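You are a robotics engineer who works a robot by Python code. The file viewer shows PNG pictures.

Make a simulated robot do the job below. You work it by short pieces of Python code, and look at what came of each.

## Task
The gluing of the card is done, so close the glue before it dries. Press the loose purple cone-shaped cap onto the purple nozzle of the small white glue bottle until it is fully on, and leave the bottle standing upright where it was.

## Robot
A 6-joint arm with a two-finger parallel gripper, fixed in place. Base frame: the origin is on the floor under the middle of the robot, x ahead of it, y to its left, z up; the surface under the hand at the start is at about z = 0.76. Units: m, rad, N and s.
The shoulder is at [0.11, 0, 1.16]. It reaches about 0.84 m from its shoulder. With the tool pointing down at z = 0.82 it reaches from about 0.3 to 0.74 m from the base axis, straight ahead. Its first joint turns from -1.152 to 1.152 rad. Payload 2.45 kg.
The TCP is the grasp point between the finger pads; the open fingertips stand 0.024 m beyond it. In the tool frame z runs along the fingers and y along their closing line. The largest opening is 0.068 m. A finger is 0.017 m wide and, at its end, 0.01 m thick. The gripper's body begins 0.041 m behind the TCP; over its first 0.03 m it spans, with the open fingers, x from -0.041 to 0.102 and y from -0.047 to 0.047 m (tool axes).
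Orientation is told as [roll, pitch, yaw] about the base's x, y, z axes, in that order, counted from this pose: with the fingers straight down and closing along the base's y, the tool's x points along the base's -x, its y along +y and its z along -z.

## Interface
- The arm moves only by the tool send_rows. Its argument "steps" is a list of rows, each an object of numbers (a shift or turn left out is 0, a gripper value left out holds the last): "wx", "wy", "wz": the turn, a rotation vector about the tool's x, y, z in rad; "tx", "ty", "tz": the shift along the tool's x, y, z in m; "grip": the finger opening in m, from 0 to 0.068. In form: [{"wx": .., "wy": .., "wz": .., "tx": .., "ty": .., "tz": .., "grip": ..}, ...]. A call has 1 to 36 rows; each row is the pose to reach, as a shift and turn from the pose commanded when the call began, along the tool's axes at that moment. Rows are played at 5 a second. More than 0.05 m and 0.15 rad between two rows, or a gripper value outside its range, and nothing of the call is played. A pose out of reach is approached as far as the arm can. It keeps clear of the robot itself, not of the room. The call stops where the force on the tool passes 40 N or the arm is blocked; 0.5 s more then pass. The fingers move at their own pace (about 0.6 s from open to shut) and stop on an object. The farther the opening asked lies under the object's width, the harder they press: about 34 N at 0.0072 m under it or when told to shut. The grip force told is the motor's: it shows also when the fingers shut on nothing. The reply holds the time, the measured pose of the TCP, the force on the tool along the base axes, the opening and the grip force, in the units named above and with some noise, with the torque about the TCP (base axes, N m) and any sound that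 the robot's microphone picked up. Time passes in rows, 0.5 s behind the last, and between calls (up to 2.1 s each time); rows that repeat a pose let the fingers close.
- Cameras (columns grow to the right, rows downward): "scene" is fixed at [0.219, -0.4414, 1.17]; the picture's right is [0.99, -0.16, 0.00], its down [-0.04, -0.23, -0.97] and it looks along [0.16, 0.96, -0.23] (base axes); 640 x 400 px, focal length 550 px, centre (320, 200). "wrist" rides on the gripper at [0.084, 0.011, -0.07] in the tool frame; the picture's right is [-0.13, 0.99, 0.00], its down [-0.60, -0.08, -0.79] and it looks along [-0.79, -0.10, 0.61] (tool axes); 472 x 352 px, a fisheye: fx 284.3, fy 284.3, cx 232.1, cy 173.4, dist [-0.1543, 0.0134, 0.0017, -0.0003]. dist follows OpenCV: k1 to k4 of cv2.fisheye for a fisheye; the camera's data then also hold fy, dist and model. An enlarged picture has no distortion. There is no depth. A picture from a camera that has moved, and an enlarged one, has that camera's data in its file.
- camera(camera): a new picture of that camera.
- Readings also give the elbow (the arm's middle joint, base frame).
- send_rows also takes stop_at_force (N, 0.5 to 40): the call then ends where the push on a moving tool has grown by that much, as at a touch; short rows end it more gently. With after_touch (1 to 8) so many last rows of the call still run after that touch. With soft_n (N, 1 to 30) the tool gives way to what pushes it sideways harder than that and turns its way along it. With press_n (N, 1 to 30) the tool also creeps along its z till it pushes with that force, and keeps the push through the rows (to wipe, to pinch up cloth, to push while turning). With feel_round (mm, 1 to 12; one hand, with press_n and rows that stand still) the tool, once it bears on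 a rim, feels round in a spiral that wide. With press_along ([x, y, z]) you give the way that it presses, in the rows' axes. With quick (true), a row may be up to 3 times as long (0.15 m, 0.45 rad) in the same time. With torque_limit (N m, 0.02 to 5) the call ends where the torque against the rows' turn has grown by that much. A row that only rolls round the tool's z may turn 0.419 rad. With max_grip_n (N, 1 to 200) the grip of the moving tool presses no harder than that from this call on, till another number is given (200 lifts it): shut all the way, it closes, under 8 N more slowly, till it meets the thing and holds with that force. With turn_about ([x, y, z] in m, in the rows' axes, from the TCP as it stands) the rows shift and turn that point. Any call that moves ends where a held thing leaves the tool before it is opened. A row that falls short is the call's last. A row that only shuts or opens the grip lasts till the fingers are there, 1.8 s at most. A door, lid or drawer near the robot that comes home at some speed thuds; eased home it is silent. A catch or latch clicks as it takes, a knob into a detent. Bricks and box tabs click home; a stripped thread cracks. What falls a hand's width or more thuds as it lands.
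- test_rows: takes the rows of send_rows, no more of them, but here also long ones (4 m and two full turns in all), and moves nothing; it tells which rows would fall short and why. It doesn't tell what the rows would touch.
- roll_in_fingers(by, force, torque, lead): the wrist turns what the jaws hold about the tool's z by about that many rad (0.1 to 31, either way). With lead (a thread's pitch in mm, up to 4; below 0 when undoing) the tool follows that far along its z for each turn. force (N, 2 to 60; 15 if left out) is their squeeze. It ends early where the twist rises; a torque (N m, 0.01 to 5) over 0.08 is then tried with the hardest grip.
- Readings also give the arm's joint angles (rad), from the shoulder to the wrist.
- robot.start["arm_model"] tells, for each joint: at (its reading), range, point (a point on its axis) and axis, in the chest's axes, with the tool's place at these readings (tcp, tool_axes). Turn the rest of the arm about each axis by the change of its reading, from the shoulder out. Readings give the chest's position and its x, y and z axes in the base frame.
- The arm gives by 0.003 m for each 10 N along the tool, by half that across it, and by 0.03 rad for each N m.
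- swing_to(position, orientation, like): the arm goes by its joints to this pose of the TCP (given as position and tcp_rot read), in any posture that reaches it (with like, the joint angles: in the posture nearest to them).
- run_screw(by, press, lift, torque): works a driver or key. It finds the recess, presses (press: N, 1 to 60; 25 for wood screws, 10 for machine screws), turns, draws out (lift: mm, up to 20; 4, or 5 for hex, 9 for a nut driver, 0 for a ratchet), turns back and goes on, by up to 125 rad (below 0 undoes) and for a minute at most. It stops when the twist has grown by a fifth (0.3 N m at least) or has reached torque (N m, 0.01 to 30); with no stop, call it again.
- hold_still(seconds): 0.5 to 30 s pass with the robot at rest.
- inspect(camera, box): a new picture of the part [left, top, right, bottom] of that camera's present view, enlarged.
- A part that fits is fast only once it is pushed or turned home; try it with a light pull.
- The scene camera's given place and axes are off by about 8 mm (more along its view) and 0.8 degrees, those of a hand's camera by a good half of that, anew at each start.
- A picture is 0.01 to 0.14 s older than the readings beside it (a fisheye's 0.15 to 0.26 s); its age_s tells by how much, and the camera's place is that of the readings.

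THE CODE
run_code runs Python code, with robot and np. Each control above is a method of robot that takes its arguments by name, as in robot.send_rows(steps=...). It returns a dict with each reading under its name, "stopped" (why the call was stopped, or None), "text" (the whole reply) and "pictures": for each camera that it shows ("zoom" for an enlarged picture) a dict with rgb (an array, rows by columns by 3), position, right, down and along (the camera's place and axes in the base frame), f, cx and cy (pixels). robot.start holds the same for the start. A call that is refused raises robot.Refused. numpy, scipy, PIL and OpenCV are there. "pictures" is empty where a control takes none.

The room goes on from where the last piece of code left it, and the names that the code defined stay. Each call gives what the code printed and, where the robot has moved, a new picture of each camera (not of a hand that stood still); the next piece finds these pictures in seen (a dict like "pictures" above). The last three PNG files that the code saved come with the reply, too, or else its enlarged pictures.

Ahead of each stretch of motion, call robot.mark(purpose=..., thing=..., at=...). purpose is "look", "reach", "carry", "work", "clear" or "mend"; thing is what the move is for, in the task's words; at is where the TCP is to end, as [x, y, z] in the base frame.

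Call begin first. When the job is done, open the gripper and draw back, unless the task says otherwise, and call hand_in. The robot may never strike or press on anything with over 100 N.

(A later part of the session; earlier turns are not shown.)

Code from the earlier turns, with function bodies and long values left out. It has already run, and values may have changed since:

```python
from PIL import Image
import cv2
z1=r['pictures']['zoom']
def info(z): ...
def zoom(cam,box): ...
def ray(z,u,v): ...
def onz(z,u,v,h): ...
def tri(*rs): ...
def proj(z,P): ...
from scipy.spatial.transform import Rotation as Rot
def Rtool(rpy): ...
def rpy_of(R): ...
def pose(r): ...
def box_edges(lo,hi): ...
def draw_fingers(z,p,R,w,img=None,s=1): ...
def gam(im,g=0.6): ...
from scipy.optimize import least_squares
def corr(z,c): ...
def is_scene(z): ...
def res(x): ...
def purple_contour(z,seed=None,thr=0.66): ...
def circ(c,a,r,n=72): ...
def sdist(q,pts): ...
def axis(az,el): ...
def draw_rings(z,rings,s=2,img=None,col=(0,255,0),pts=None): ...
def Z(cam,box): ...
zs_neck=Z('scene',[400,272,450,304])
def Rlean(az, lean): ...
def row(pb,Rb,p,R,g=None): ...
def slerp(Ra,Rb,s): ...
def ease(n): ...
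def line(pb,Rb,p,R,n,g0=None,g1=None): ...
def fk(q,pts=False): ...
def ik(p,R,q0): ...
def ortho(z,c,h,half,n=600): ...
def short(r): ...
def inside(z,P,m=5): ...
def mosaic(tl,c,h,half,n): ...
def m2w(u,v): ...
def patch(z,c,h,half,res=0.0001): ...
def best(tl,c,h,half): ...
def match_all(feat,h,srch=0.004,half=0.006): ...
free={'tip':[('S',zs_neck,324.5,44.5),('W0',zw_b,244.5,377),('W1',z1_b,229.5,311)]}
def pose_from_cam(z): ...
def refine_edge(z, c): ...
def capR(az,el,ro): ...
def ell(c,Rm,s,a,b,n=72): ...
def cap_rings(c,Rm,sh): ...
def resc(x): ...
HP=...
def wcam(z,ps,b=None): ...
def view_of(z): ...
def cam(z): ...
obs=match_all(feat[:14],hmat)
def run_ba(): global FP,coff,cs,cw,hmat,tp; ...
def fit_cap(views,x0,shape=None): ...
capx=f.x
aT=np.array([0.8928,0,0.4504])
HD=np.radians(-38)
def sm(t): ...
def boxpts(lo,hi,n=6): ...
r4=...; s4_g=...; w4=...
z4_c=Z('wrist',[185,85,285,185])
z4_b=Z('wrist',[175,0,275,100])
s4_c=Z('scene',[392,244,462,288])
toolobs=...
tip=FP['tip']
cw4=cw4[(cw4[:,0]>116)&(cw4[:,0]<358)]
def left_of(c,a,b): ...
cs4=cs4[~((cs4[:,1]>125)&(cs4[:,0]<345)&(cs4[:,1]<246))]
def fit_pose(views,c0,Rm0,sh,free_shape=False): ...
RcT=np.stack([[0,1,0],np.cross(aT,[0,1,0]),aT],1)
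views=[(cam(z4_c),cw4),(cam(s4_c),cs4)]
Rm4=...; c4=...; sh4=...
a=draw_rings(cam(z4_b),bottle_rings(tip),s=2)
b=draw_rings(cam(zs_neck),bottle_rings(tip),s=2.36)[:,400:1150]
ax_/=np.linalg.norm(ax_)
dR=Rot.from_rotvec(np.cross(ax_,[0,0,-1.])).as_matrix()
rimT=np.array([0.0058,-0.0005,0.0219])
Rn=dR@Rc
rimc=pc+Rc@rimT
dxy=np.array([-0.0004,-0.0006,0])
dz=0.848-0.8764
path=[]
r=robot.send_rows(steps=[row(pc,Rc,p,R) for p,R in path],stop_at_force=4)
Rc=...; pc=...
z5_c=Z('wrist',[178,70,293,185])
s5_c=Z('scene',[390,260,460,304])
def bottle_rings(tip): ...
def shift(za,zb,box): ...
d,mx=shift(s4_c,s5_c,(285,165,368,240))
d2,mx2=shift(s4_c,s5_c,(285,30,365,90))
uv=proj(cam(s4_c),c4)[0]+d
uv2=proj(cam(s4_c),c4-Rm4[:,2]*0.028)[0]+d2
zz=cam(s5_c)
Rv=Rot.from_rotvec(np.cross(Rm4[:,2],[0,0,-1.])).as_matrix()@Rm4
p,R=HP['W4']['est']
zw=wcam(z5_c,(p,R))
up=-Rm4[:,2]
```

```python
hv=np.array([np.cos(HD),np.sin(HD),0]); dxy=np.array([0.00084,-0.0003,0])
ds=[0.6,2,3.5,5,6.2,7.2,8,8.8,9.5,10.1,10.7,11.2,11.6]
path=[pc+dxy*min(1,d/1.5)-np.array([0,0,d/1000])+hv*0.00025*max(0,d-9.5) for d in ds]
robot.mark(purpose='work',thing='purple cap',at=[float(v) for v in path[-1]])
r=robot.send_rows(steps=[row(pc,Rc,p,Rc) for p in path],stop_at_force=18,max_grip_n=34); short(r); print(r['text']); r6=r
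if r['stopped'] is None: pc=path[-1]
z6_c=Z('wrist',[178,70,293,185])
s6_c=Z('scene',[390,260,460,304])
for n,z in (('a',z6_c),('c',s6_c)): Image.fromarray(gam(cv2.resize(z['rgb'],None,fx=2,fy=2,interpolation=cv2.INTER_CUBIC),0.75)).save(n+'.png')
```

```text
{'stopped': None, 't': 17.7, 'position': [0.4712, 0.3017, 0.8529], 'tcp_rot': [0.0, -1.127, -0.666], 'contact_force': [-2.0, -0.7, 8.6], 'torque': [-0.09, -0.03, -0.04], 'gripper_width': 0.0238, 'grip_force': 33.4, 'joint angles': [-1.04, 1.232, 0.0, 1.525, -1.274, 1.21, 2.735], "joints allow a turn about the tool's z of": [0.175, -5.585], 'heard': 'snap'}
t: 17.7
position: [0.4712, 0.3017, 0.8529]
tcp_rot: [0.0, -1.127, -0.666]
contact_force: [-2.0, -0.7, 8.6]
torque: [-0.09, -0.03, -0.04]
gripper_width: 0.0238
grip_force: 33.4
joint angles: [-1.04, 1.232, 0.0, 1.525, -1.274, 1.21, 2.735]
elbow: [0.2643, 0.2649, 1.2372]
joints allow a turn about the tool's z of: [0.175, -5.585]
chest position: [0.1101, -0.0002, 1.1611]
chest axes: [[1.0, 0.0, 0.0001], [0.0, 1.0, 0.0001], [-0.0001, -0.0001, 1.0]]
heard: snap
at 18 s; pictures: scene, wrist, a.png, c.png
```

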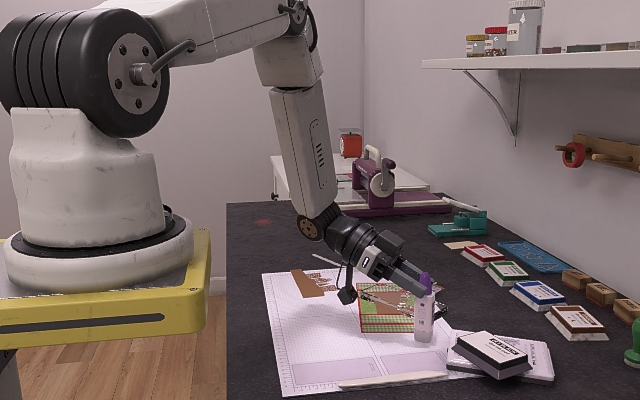

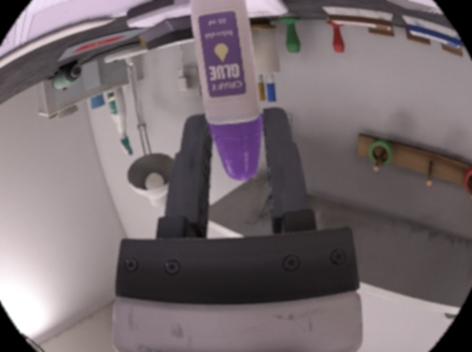

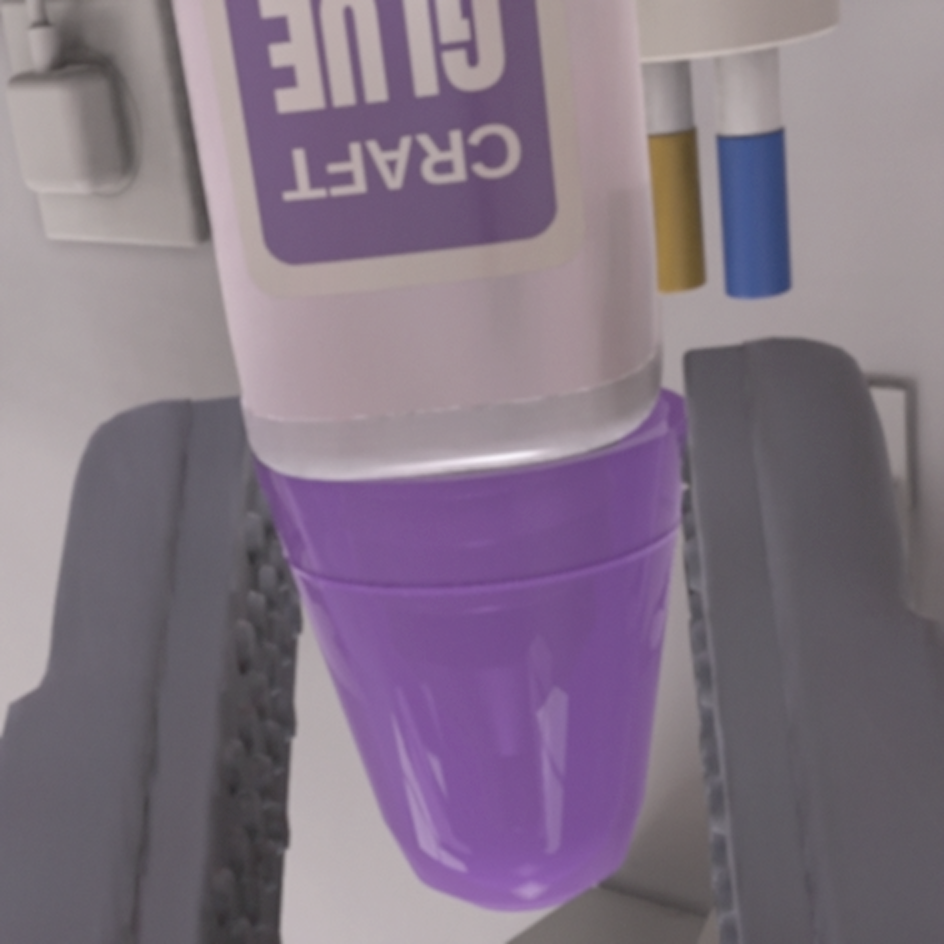

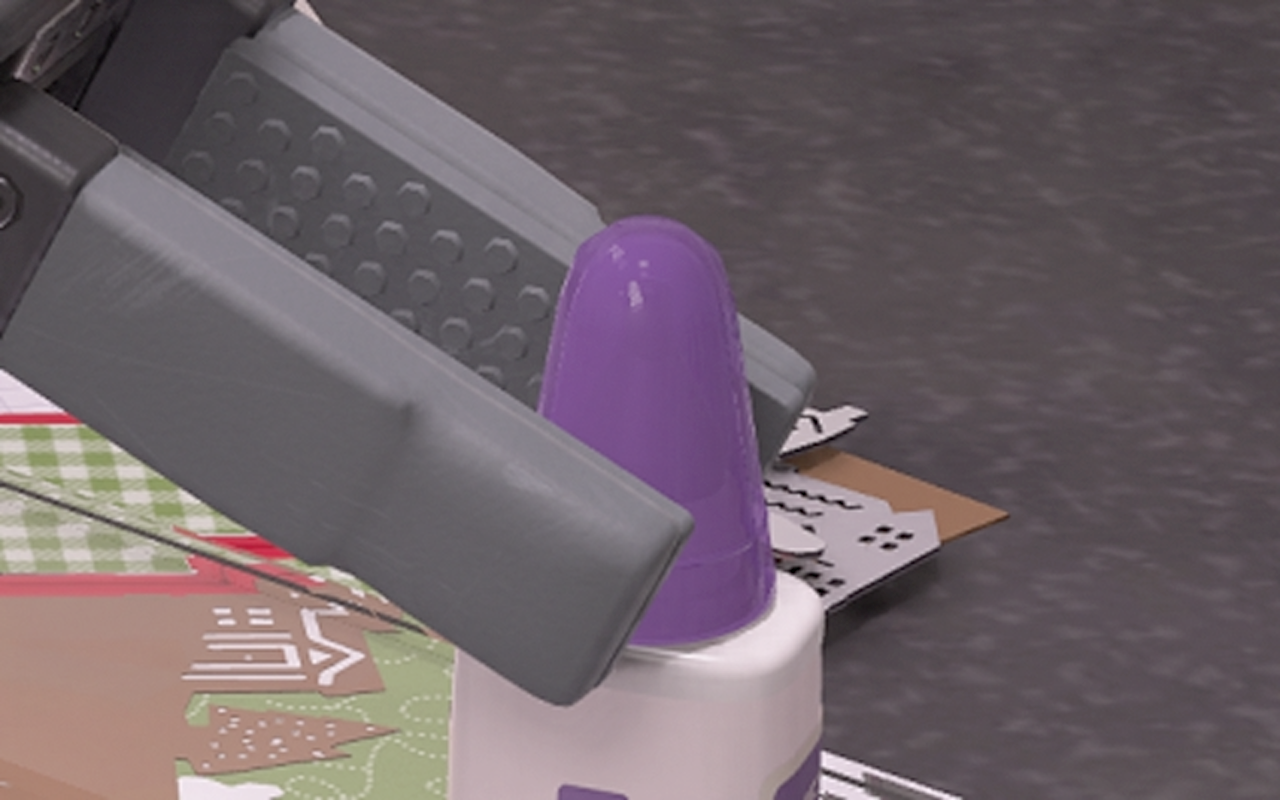

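```python
s6_b=Z('scene',[365,270,485,350])
path=[pc-np.array([0,0,d/1000])+hv*0.0001*d for d in (0.7,1.3,1.8)]
robot.mark(purpose='work',thing='purple cap',at=[float(v) for v in path[-1]])
r=robot.send_rows(steps=[row(pc,Rc,p,Rc) for p in path],stop_at_force=14); short(r); r7=r
if r['stopped'] is None: pc=path[-1]
z7_c=Z('wrist',[178,70,293,185])
s7_c=Z('scene',[390,260,460,304])
s7_b=Z('scene',[365,270,485,350])
print('scene cap',shift(s6_c,s7_c,(285,100,370,170)),'bottle',shift(s6_c,s7_c,(340,330,420,390)))
print('wrist label',shift(z6_c,z7_c,(130,50,290,140)),'cap',shift(z6_c,z7_c,(180,330,330,460)))
```

```text
{'stopped': None, 't': 18.5, 'position': [0.4703, 0.3011, 0.8539], 'tcp_rot': [-0.003, -1.132, -0.666], 'contact_force': [-3.4, -1.5, 12.8], 'torque': [-0.19, -0.08, -0.05], 'gripper_width': 0.0237, 'grip_force': 33.5, 'joint angles': [-1.04, 1.236, 0.0, 1.52, -1.274, 1.215, 2.731], "joints allow a turn about the tool's z of": [0.175, -5.585]}
scene cap (array([ 3.25, -0.75]), 0.9855745434761047) bottle (array([2. , 0.5]), 0.9884237051010132)
wrist label (array([0., 5.]), 0.9963132739067078) cap (array([ 0.75, -1.25]), 0.9938742518424988)
at 19 s; pictures: scene, wrist, 081_zoom.png, 082_zoom.png, 083_zoom.png
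```

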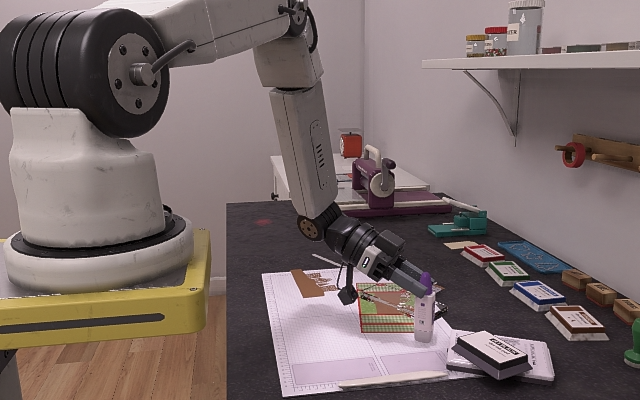

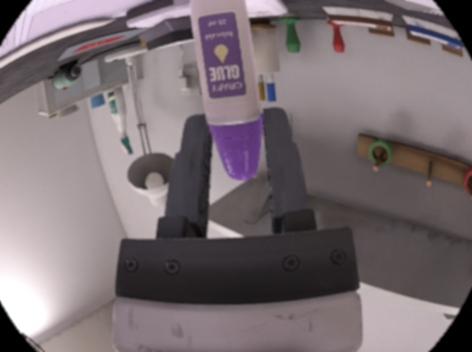

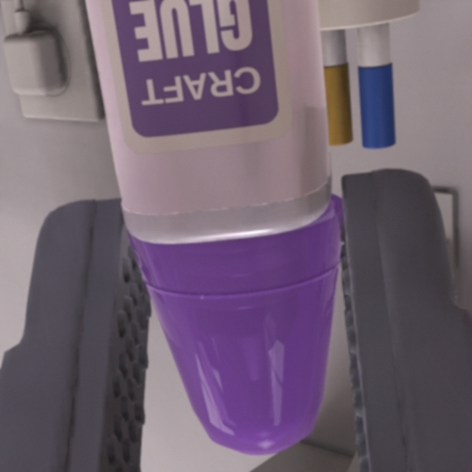

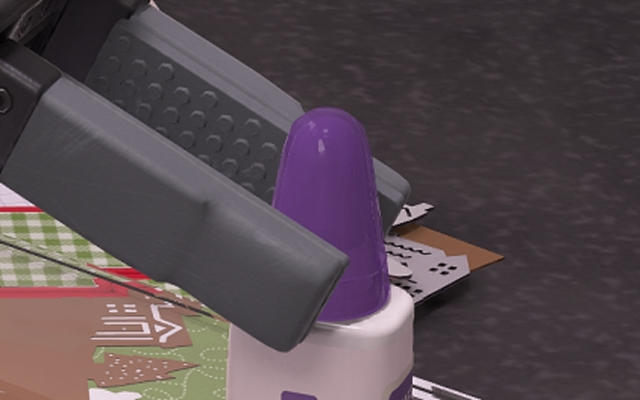

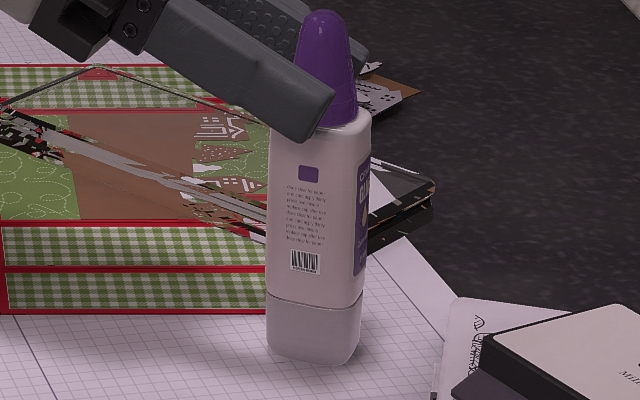

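```python
path=[pc+np.array([0,0,d/1000])-hv*0.0007*min(1,d/4) for d in (1.5,3.5,5.5,7.2)]
robot.mark(purpose='work',thing='purple cap',at=[float(v) for v in path[-1]])
r=robot.send_rows(steps=[row(pc,Rc,p,Rc) for p in path]); short(r); r8=r; pc=path[-1]
z8_c=Z('wrist',[178,70,293,185])
s8_c=Z('scene',[390,260,460,304])
s8_b=Z('scene',[365,270,485,350])
print('scene cap',shift(s6_c,s8_c,(285,120,370,170)),'bottle',shift(s6_c,s8_c,(340,330,420,390)),'barcode',shift(s6_b,s8_b,(280,230,345,310)))
print('wrist label',shift(z7_c,z8_c,(130,50,290,140)),'cap',shift(z7_c,z8_c,(180,330,330,460)))
```

```text
{'stopped': None, 't': 19.6, 'position': [0.4705, 0.301, 0.8567], 'tcp_rot': [-0.002, -1.12, -0.661], 'contact_force': [0.5, 0.7, -1.0], 'torque': [-0.02, 0.01, -0.01], 'gripper_width': 0.0237, 'grip_force': 32.7, 'joint angles': [-1.038, 1.223, 0.0, 1.534, -1.272, 1.204, 2.73], "joints allow a turn about the tool's z of": [0.175, -5.585]}
scene cap (array([ 1.5, -9. ]), 0.9845965504646301) bottle (array([-2.25, -1.  ]), 0.9235756397247314) barcode (array([-2.  , -4.75]), 0.7571561932563782)
wrist label (array([ 0.5 , -0.75]), 0.9931906461715698) cap (array([0.75, 0.75]), 0.9744023680686951)
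at 20 s; pictures: scene, wrist, 086_zoom.png, 087_zoom.png, 088_zoom.png
```

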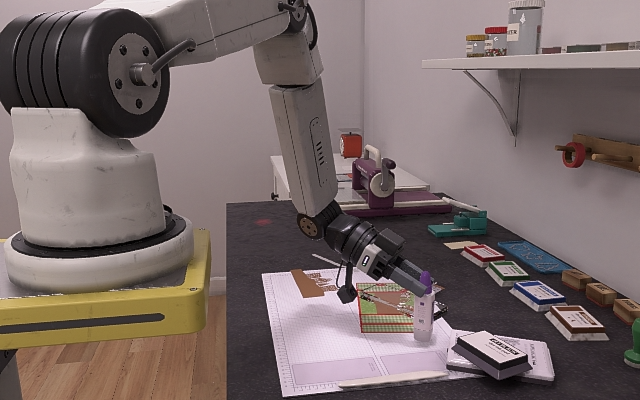

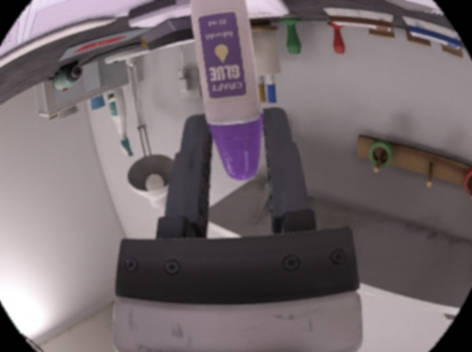

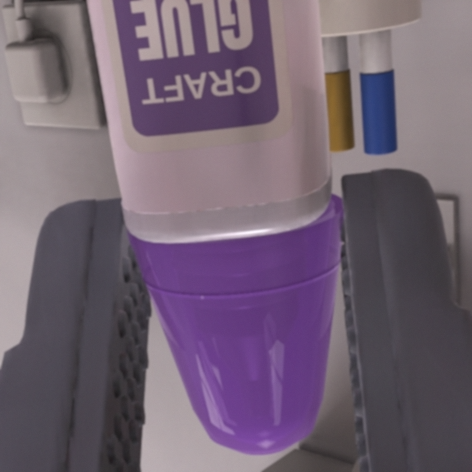

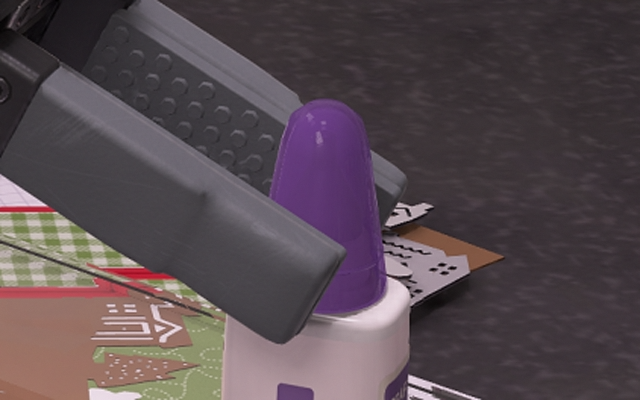

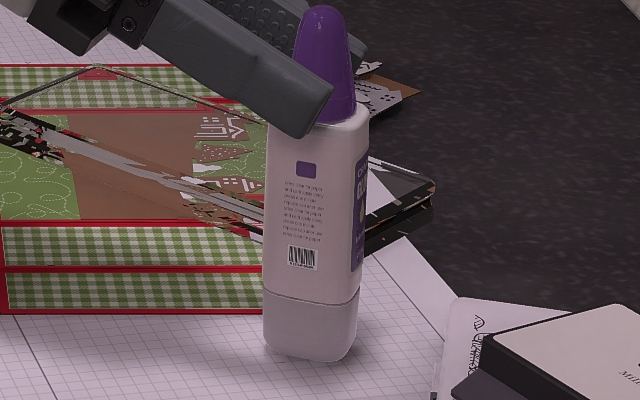

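```python
p_dn=pc-np.array([0,0,0.002])
robot.mark(purpose='carry',thing='glue bottle',at=[float(v) for v in p_dn])
r=robot.send_rows(steps=[row(pc,Rc,pc-[0,0,0.0012],Rc),row(pc,Rc,p_dn,Rc)]); short(r); pc=p_dn
s9_c=Z('scene',[390,260,460,304]); d,mx=shift(s6_c,s9_c,(285,120,370,170)); print(d,mx)
if d[1]>-2.5 or r['contact_force'][2]>1.5:
    p_out=pc-Rc[:,2]*0.06+np.array([0,0,0.07]); 
    rows=[row(pc,Rc,pc,Rc,0.032),row(pc,Rc,pc-Rc[:,2]*0.001,Rc,0.046)]+[row(pc,Rc,pc+(p_out-pc)*s_,Rc,0.055) for s_ in ease(8)]
    tx=robot.test_rows(steps=rows)['text'];print(tx)
    if 'every row' in tx:
        robot.mark(purpose='clear',thing='glue bottle',at=[float(v) for v in p_out])
        r=robot.send_rows(steps=rows); short(r); pc=p_out
s10_c=Z('scene',[390,260,460,304])
s10_b=Z('scene',[360,265,480,385])
```

```text
{'stopped': None, 't': 20.5, 'position': [0.4701, 0.3016, 0.8529], 'tcp_rot': [-0.001, -1.122, -0.664], 'contact_force': [-0.7, 0.2, 0.3], 'torque': [-0.01, -0.02, 0.0], 'gripper_width': 0.0237, 'grip_force': 33.3, 'joint angles': [-1.04, 1.229, 0.0, 1.529, -1.272, 1.206, 2.731], "joints allow a turn about the tool's z of": [0.175, -5.585]}
[-2.   -1.75] 0.9855605363845825
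would fall short: row 7, 8, 9, 10 (row 7: joint 1 at its end (1 is at the shoulder); short by 0.007 m and 0.0 rad; no clear posture reaches the last pose from here; it does with the tool turned by [0.052, 0.192, -0.175] rad about the base axes)
at 21 s; pictures: scene, wrist, 091_zoom.png, 093_zoom.png, 094_zoom.png
```

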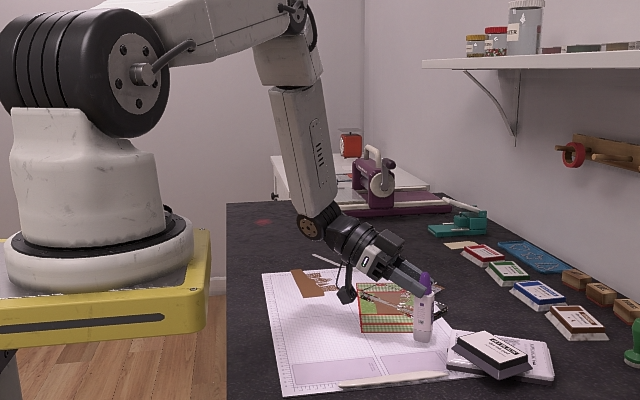

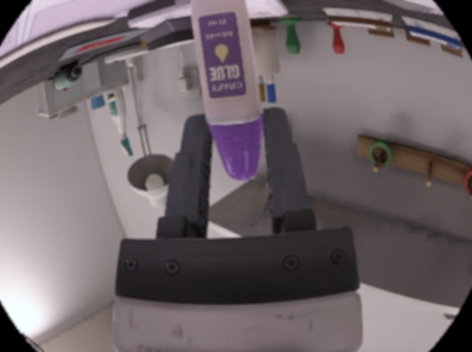

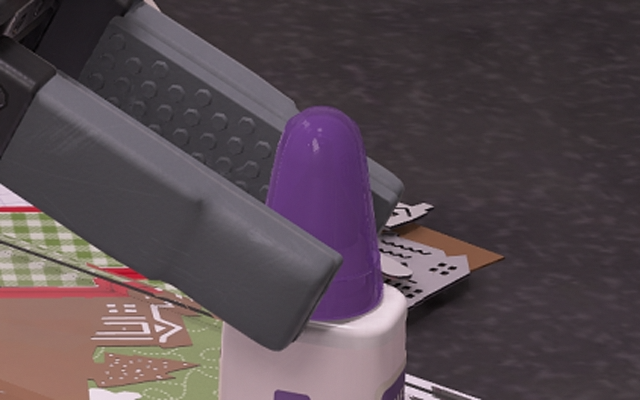

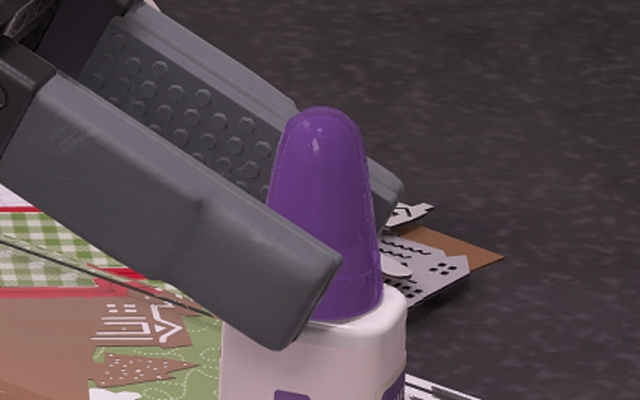

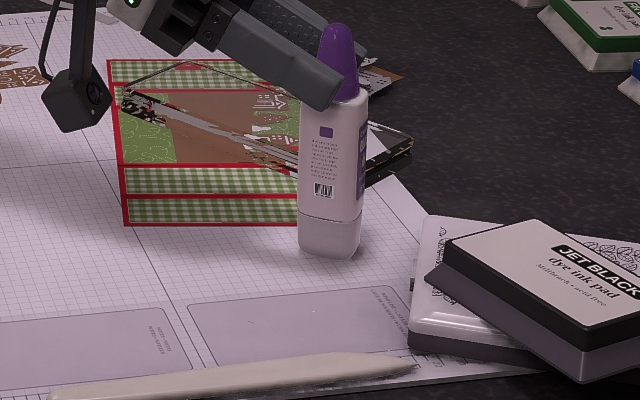

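```python
p_out=pc-Rc[:,2]*0.025+np.array([0,0,0.10])
rows=[row(pc,Rc,pc,Rc,0.032),row(pc,Rc,pc,Rc,0.048)]+[row(pc,Rc,pc+(p_out-pc)*s_,Rc,0.06) for s_ in ease(9)]
tx=robot.test_rows(steps=rows)['text'];print(tx)
if 'every row' in tx:
    robot.mark(purpose='clear',thing='glue bottle',at=[float(v) for v in p_out])
    r=robot.send_rows(steps=rows); short(r); pc=p_out
s11_c=Z('scene',[395,268,455,306])
s11_b=Z('scene',[360,265,480,385])
Image.fromarray(gam(cv2.resize(s11_c['rgb'],None,fx=1.5,fy=1.5,interpolation=cv2.INTER_CUBIC),0.75)).save('a.png')
Image.fromarray(np.hstack([z1['rgb'],s11_b['rgb']])).save('b.png')
```

```text
every row is in reach
{'stopped': None, 't': 23.8, 'position': [0.4533, 0.3164, 0.9649], 'tcp_rot': [-0.004, -1.121, -0.661], 'contact_force': [0.0, 1.3, 0.5], 'torque': [0.0, 0.02, 0.04], 'gripper_width': 0.0595, 'grip_force': 0.1, 'joint angles': [-1.089, 0.934, 0.0, 1.688, -1.185, 1.271, 2.602], "joints allow a turn about the tool's z of": [0.349, -5.585]}
at 24 s; pictures: scene, wrist, a.png, b.png
```

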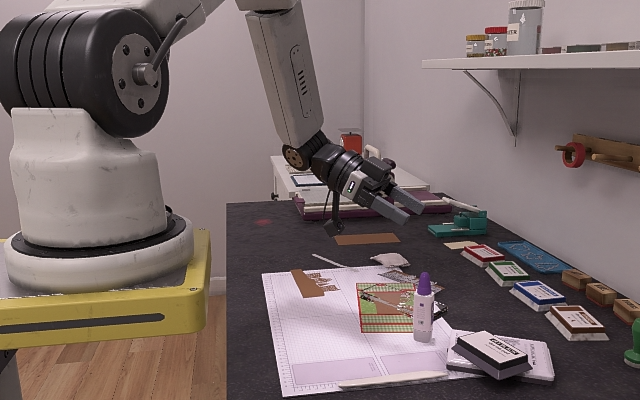

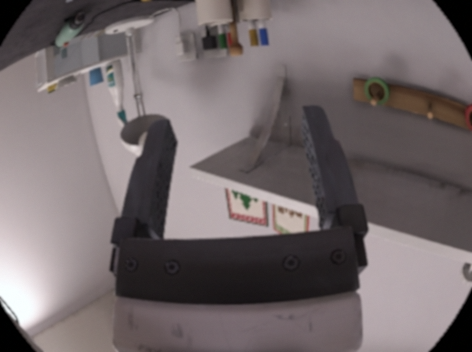

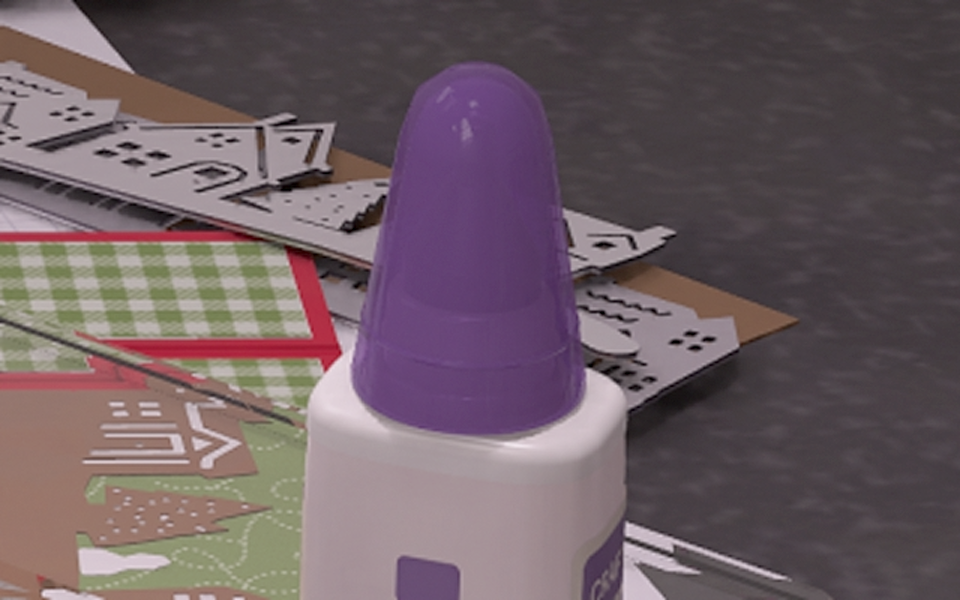

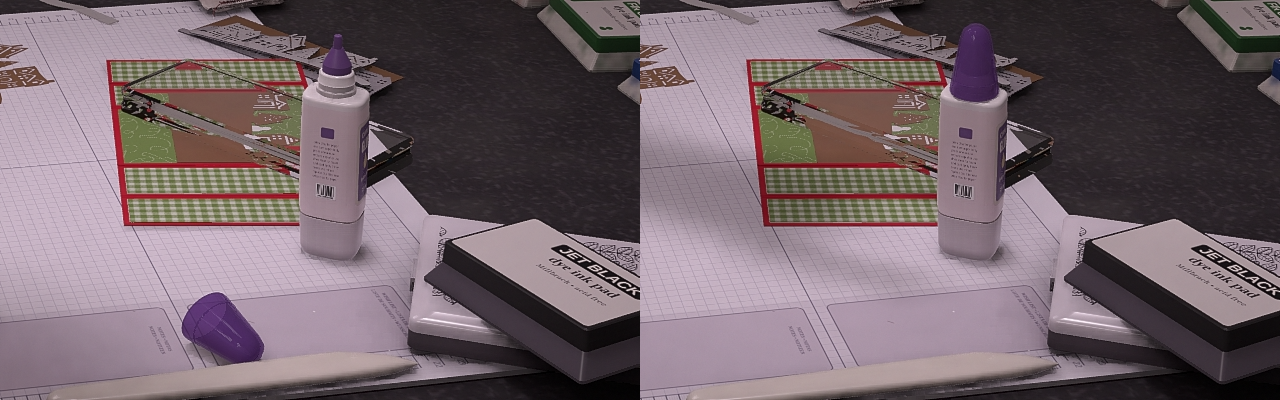

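Request:
hand_in()

```text
Handed in.
```

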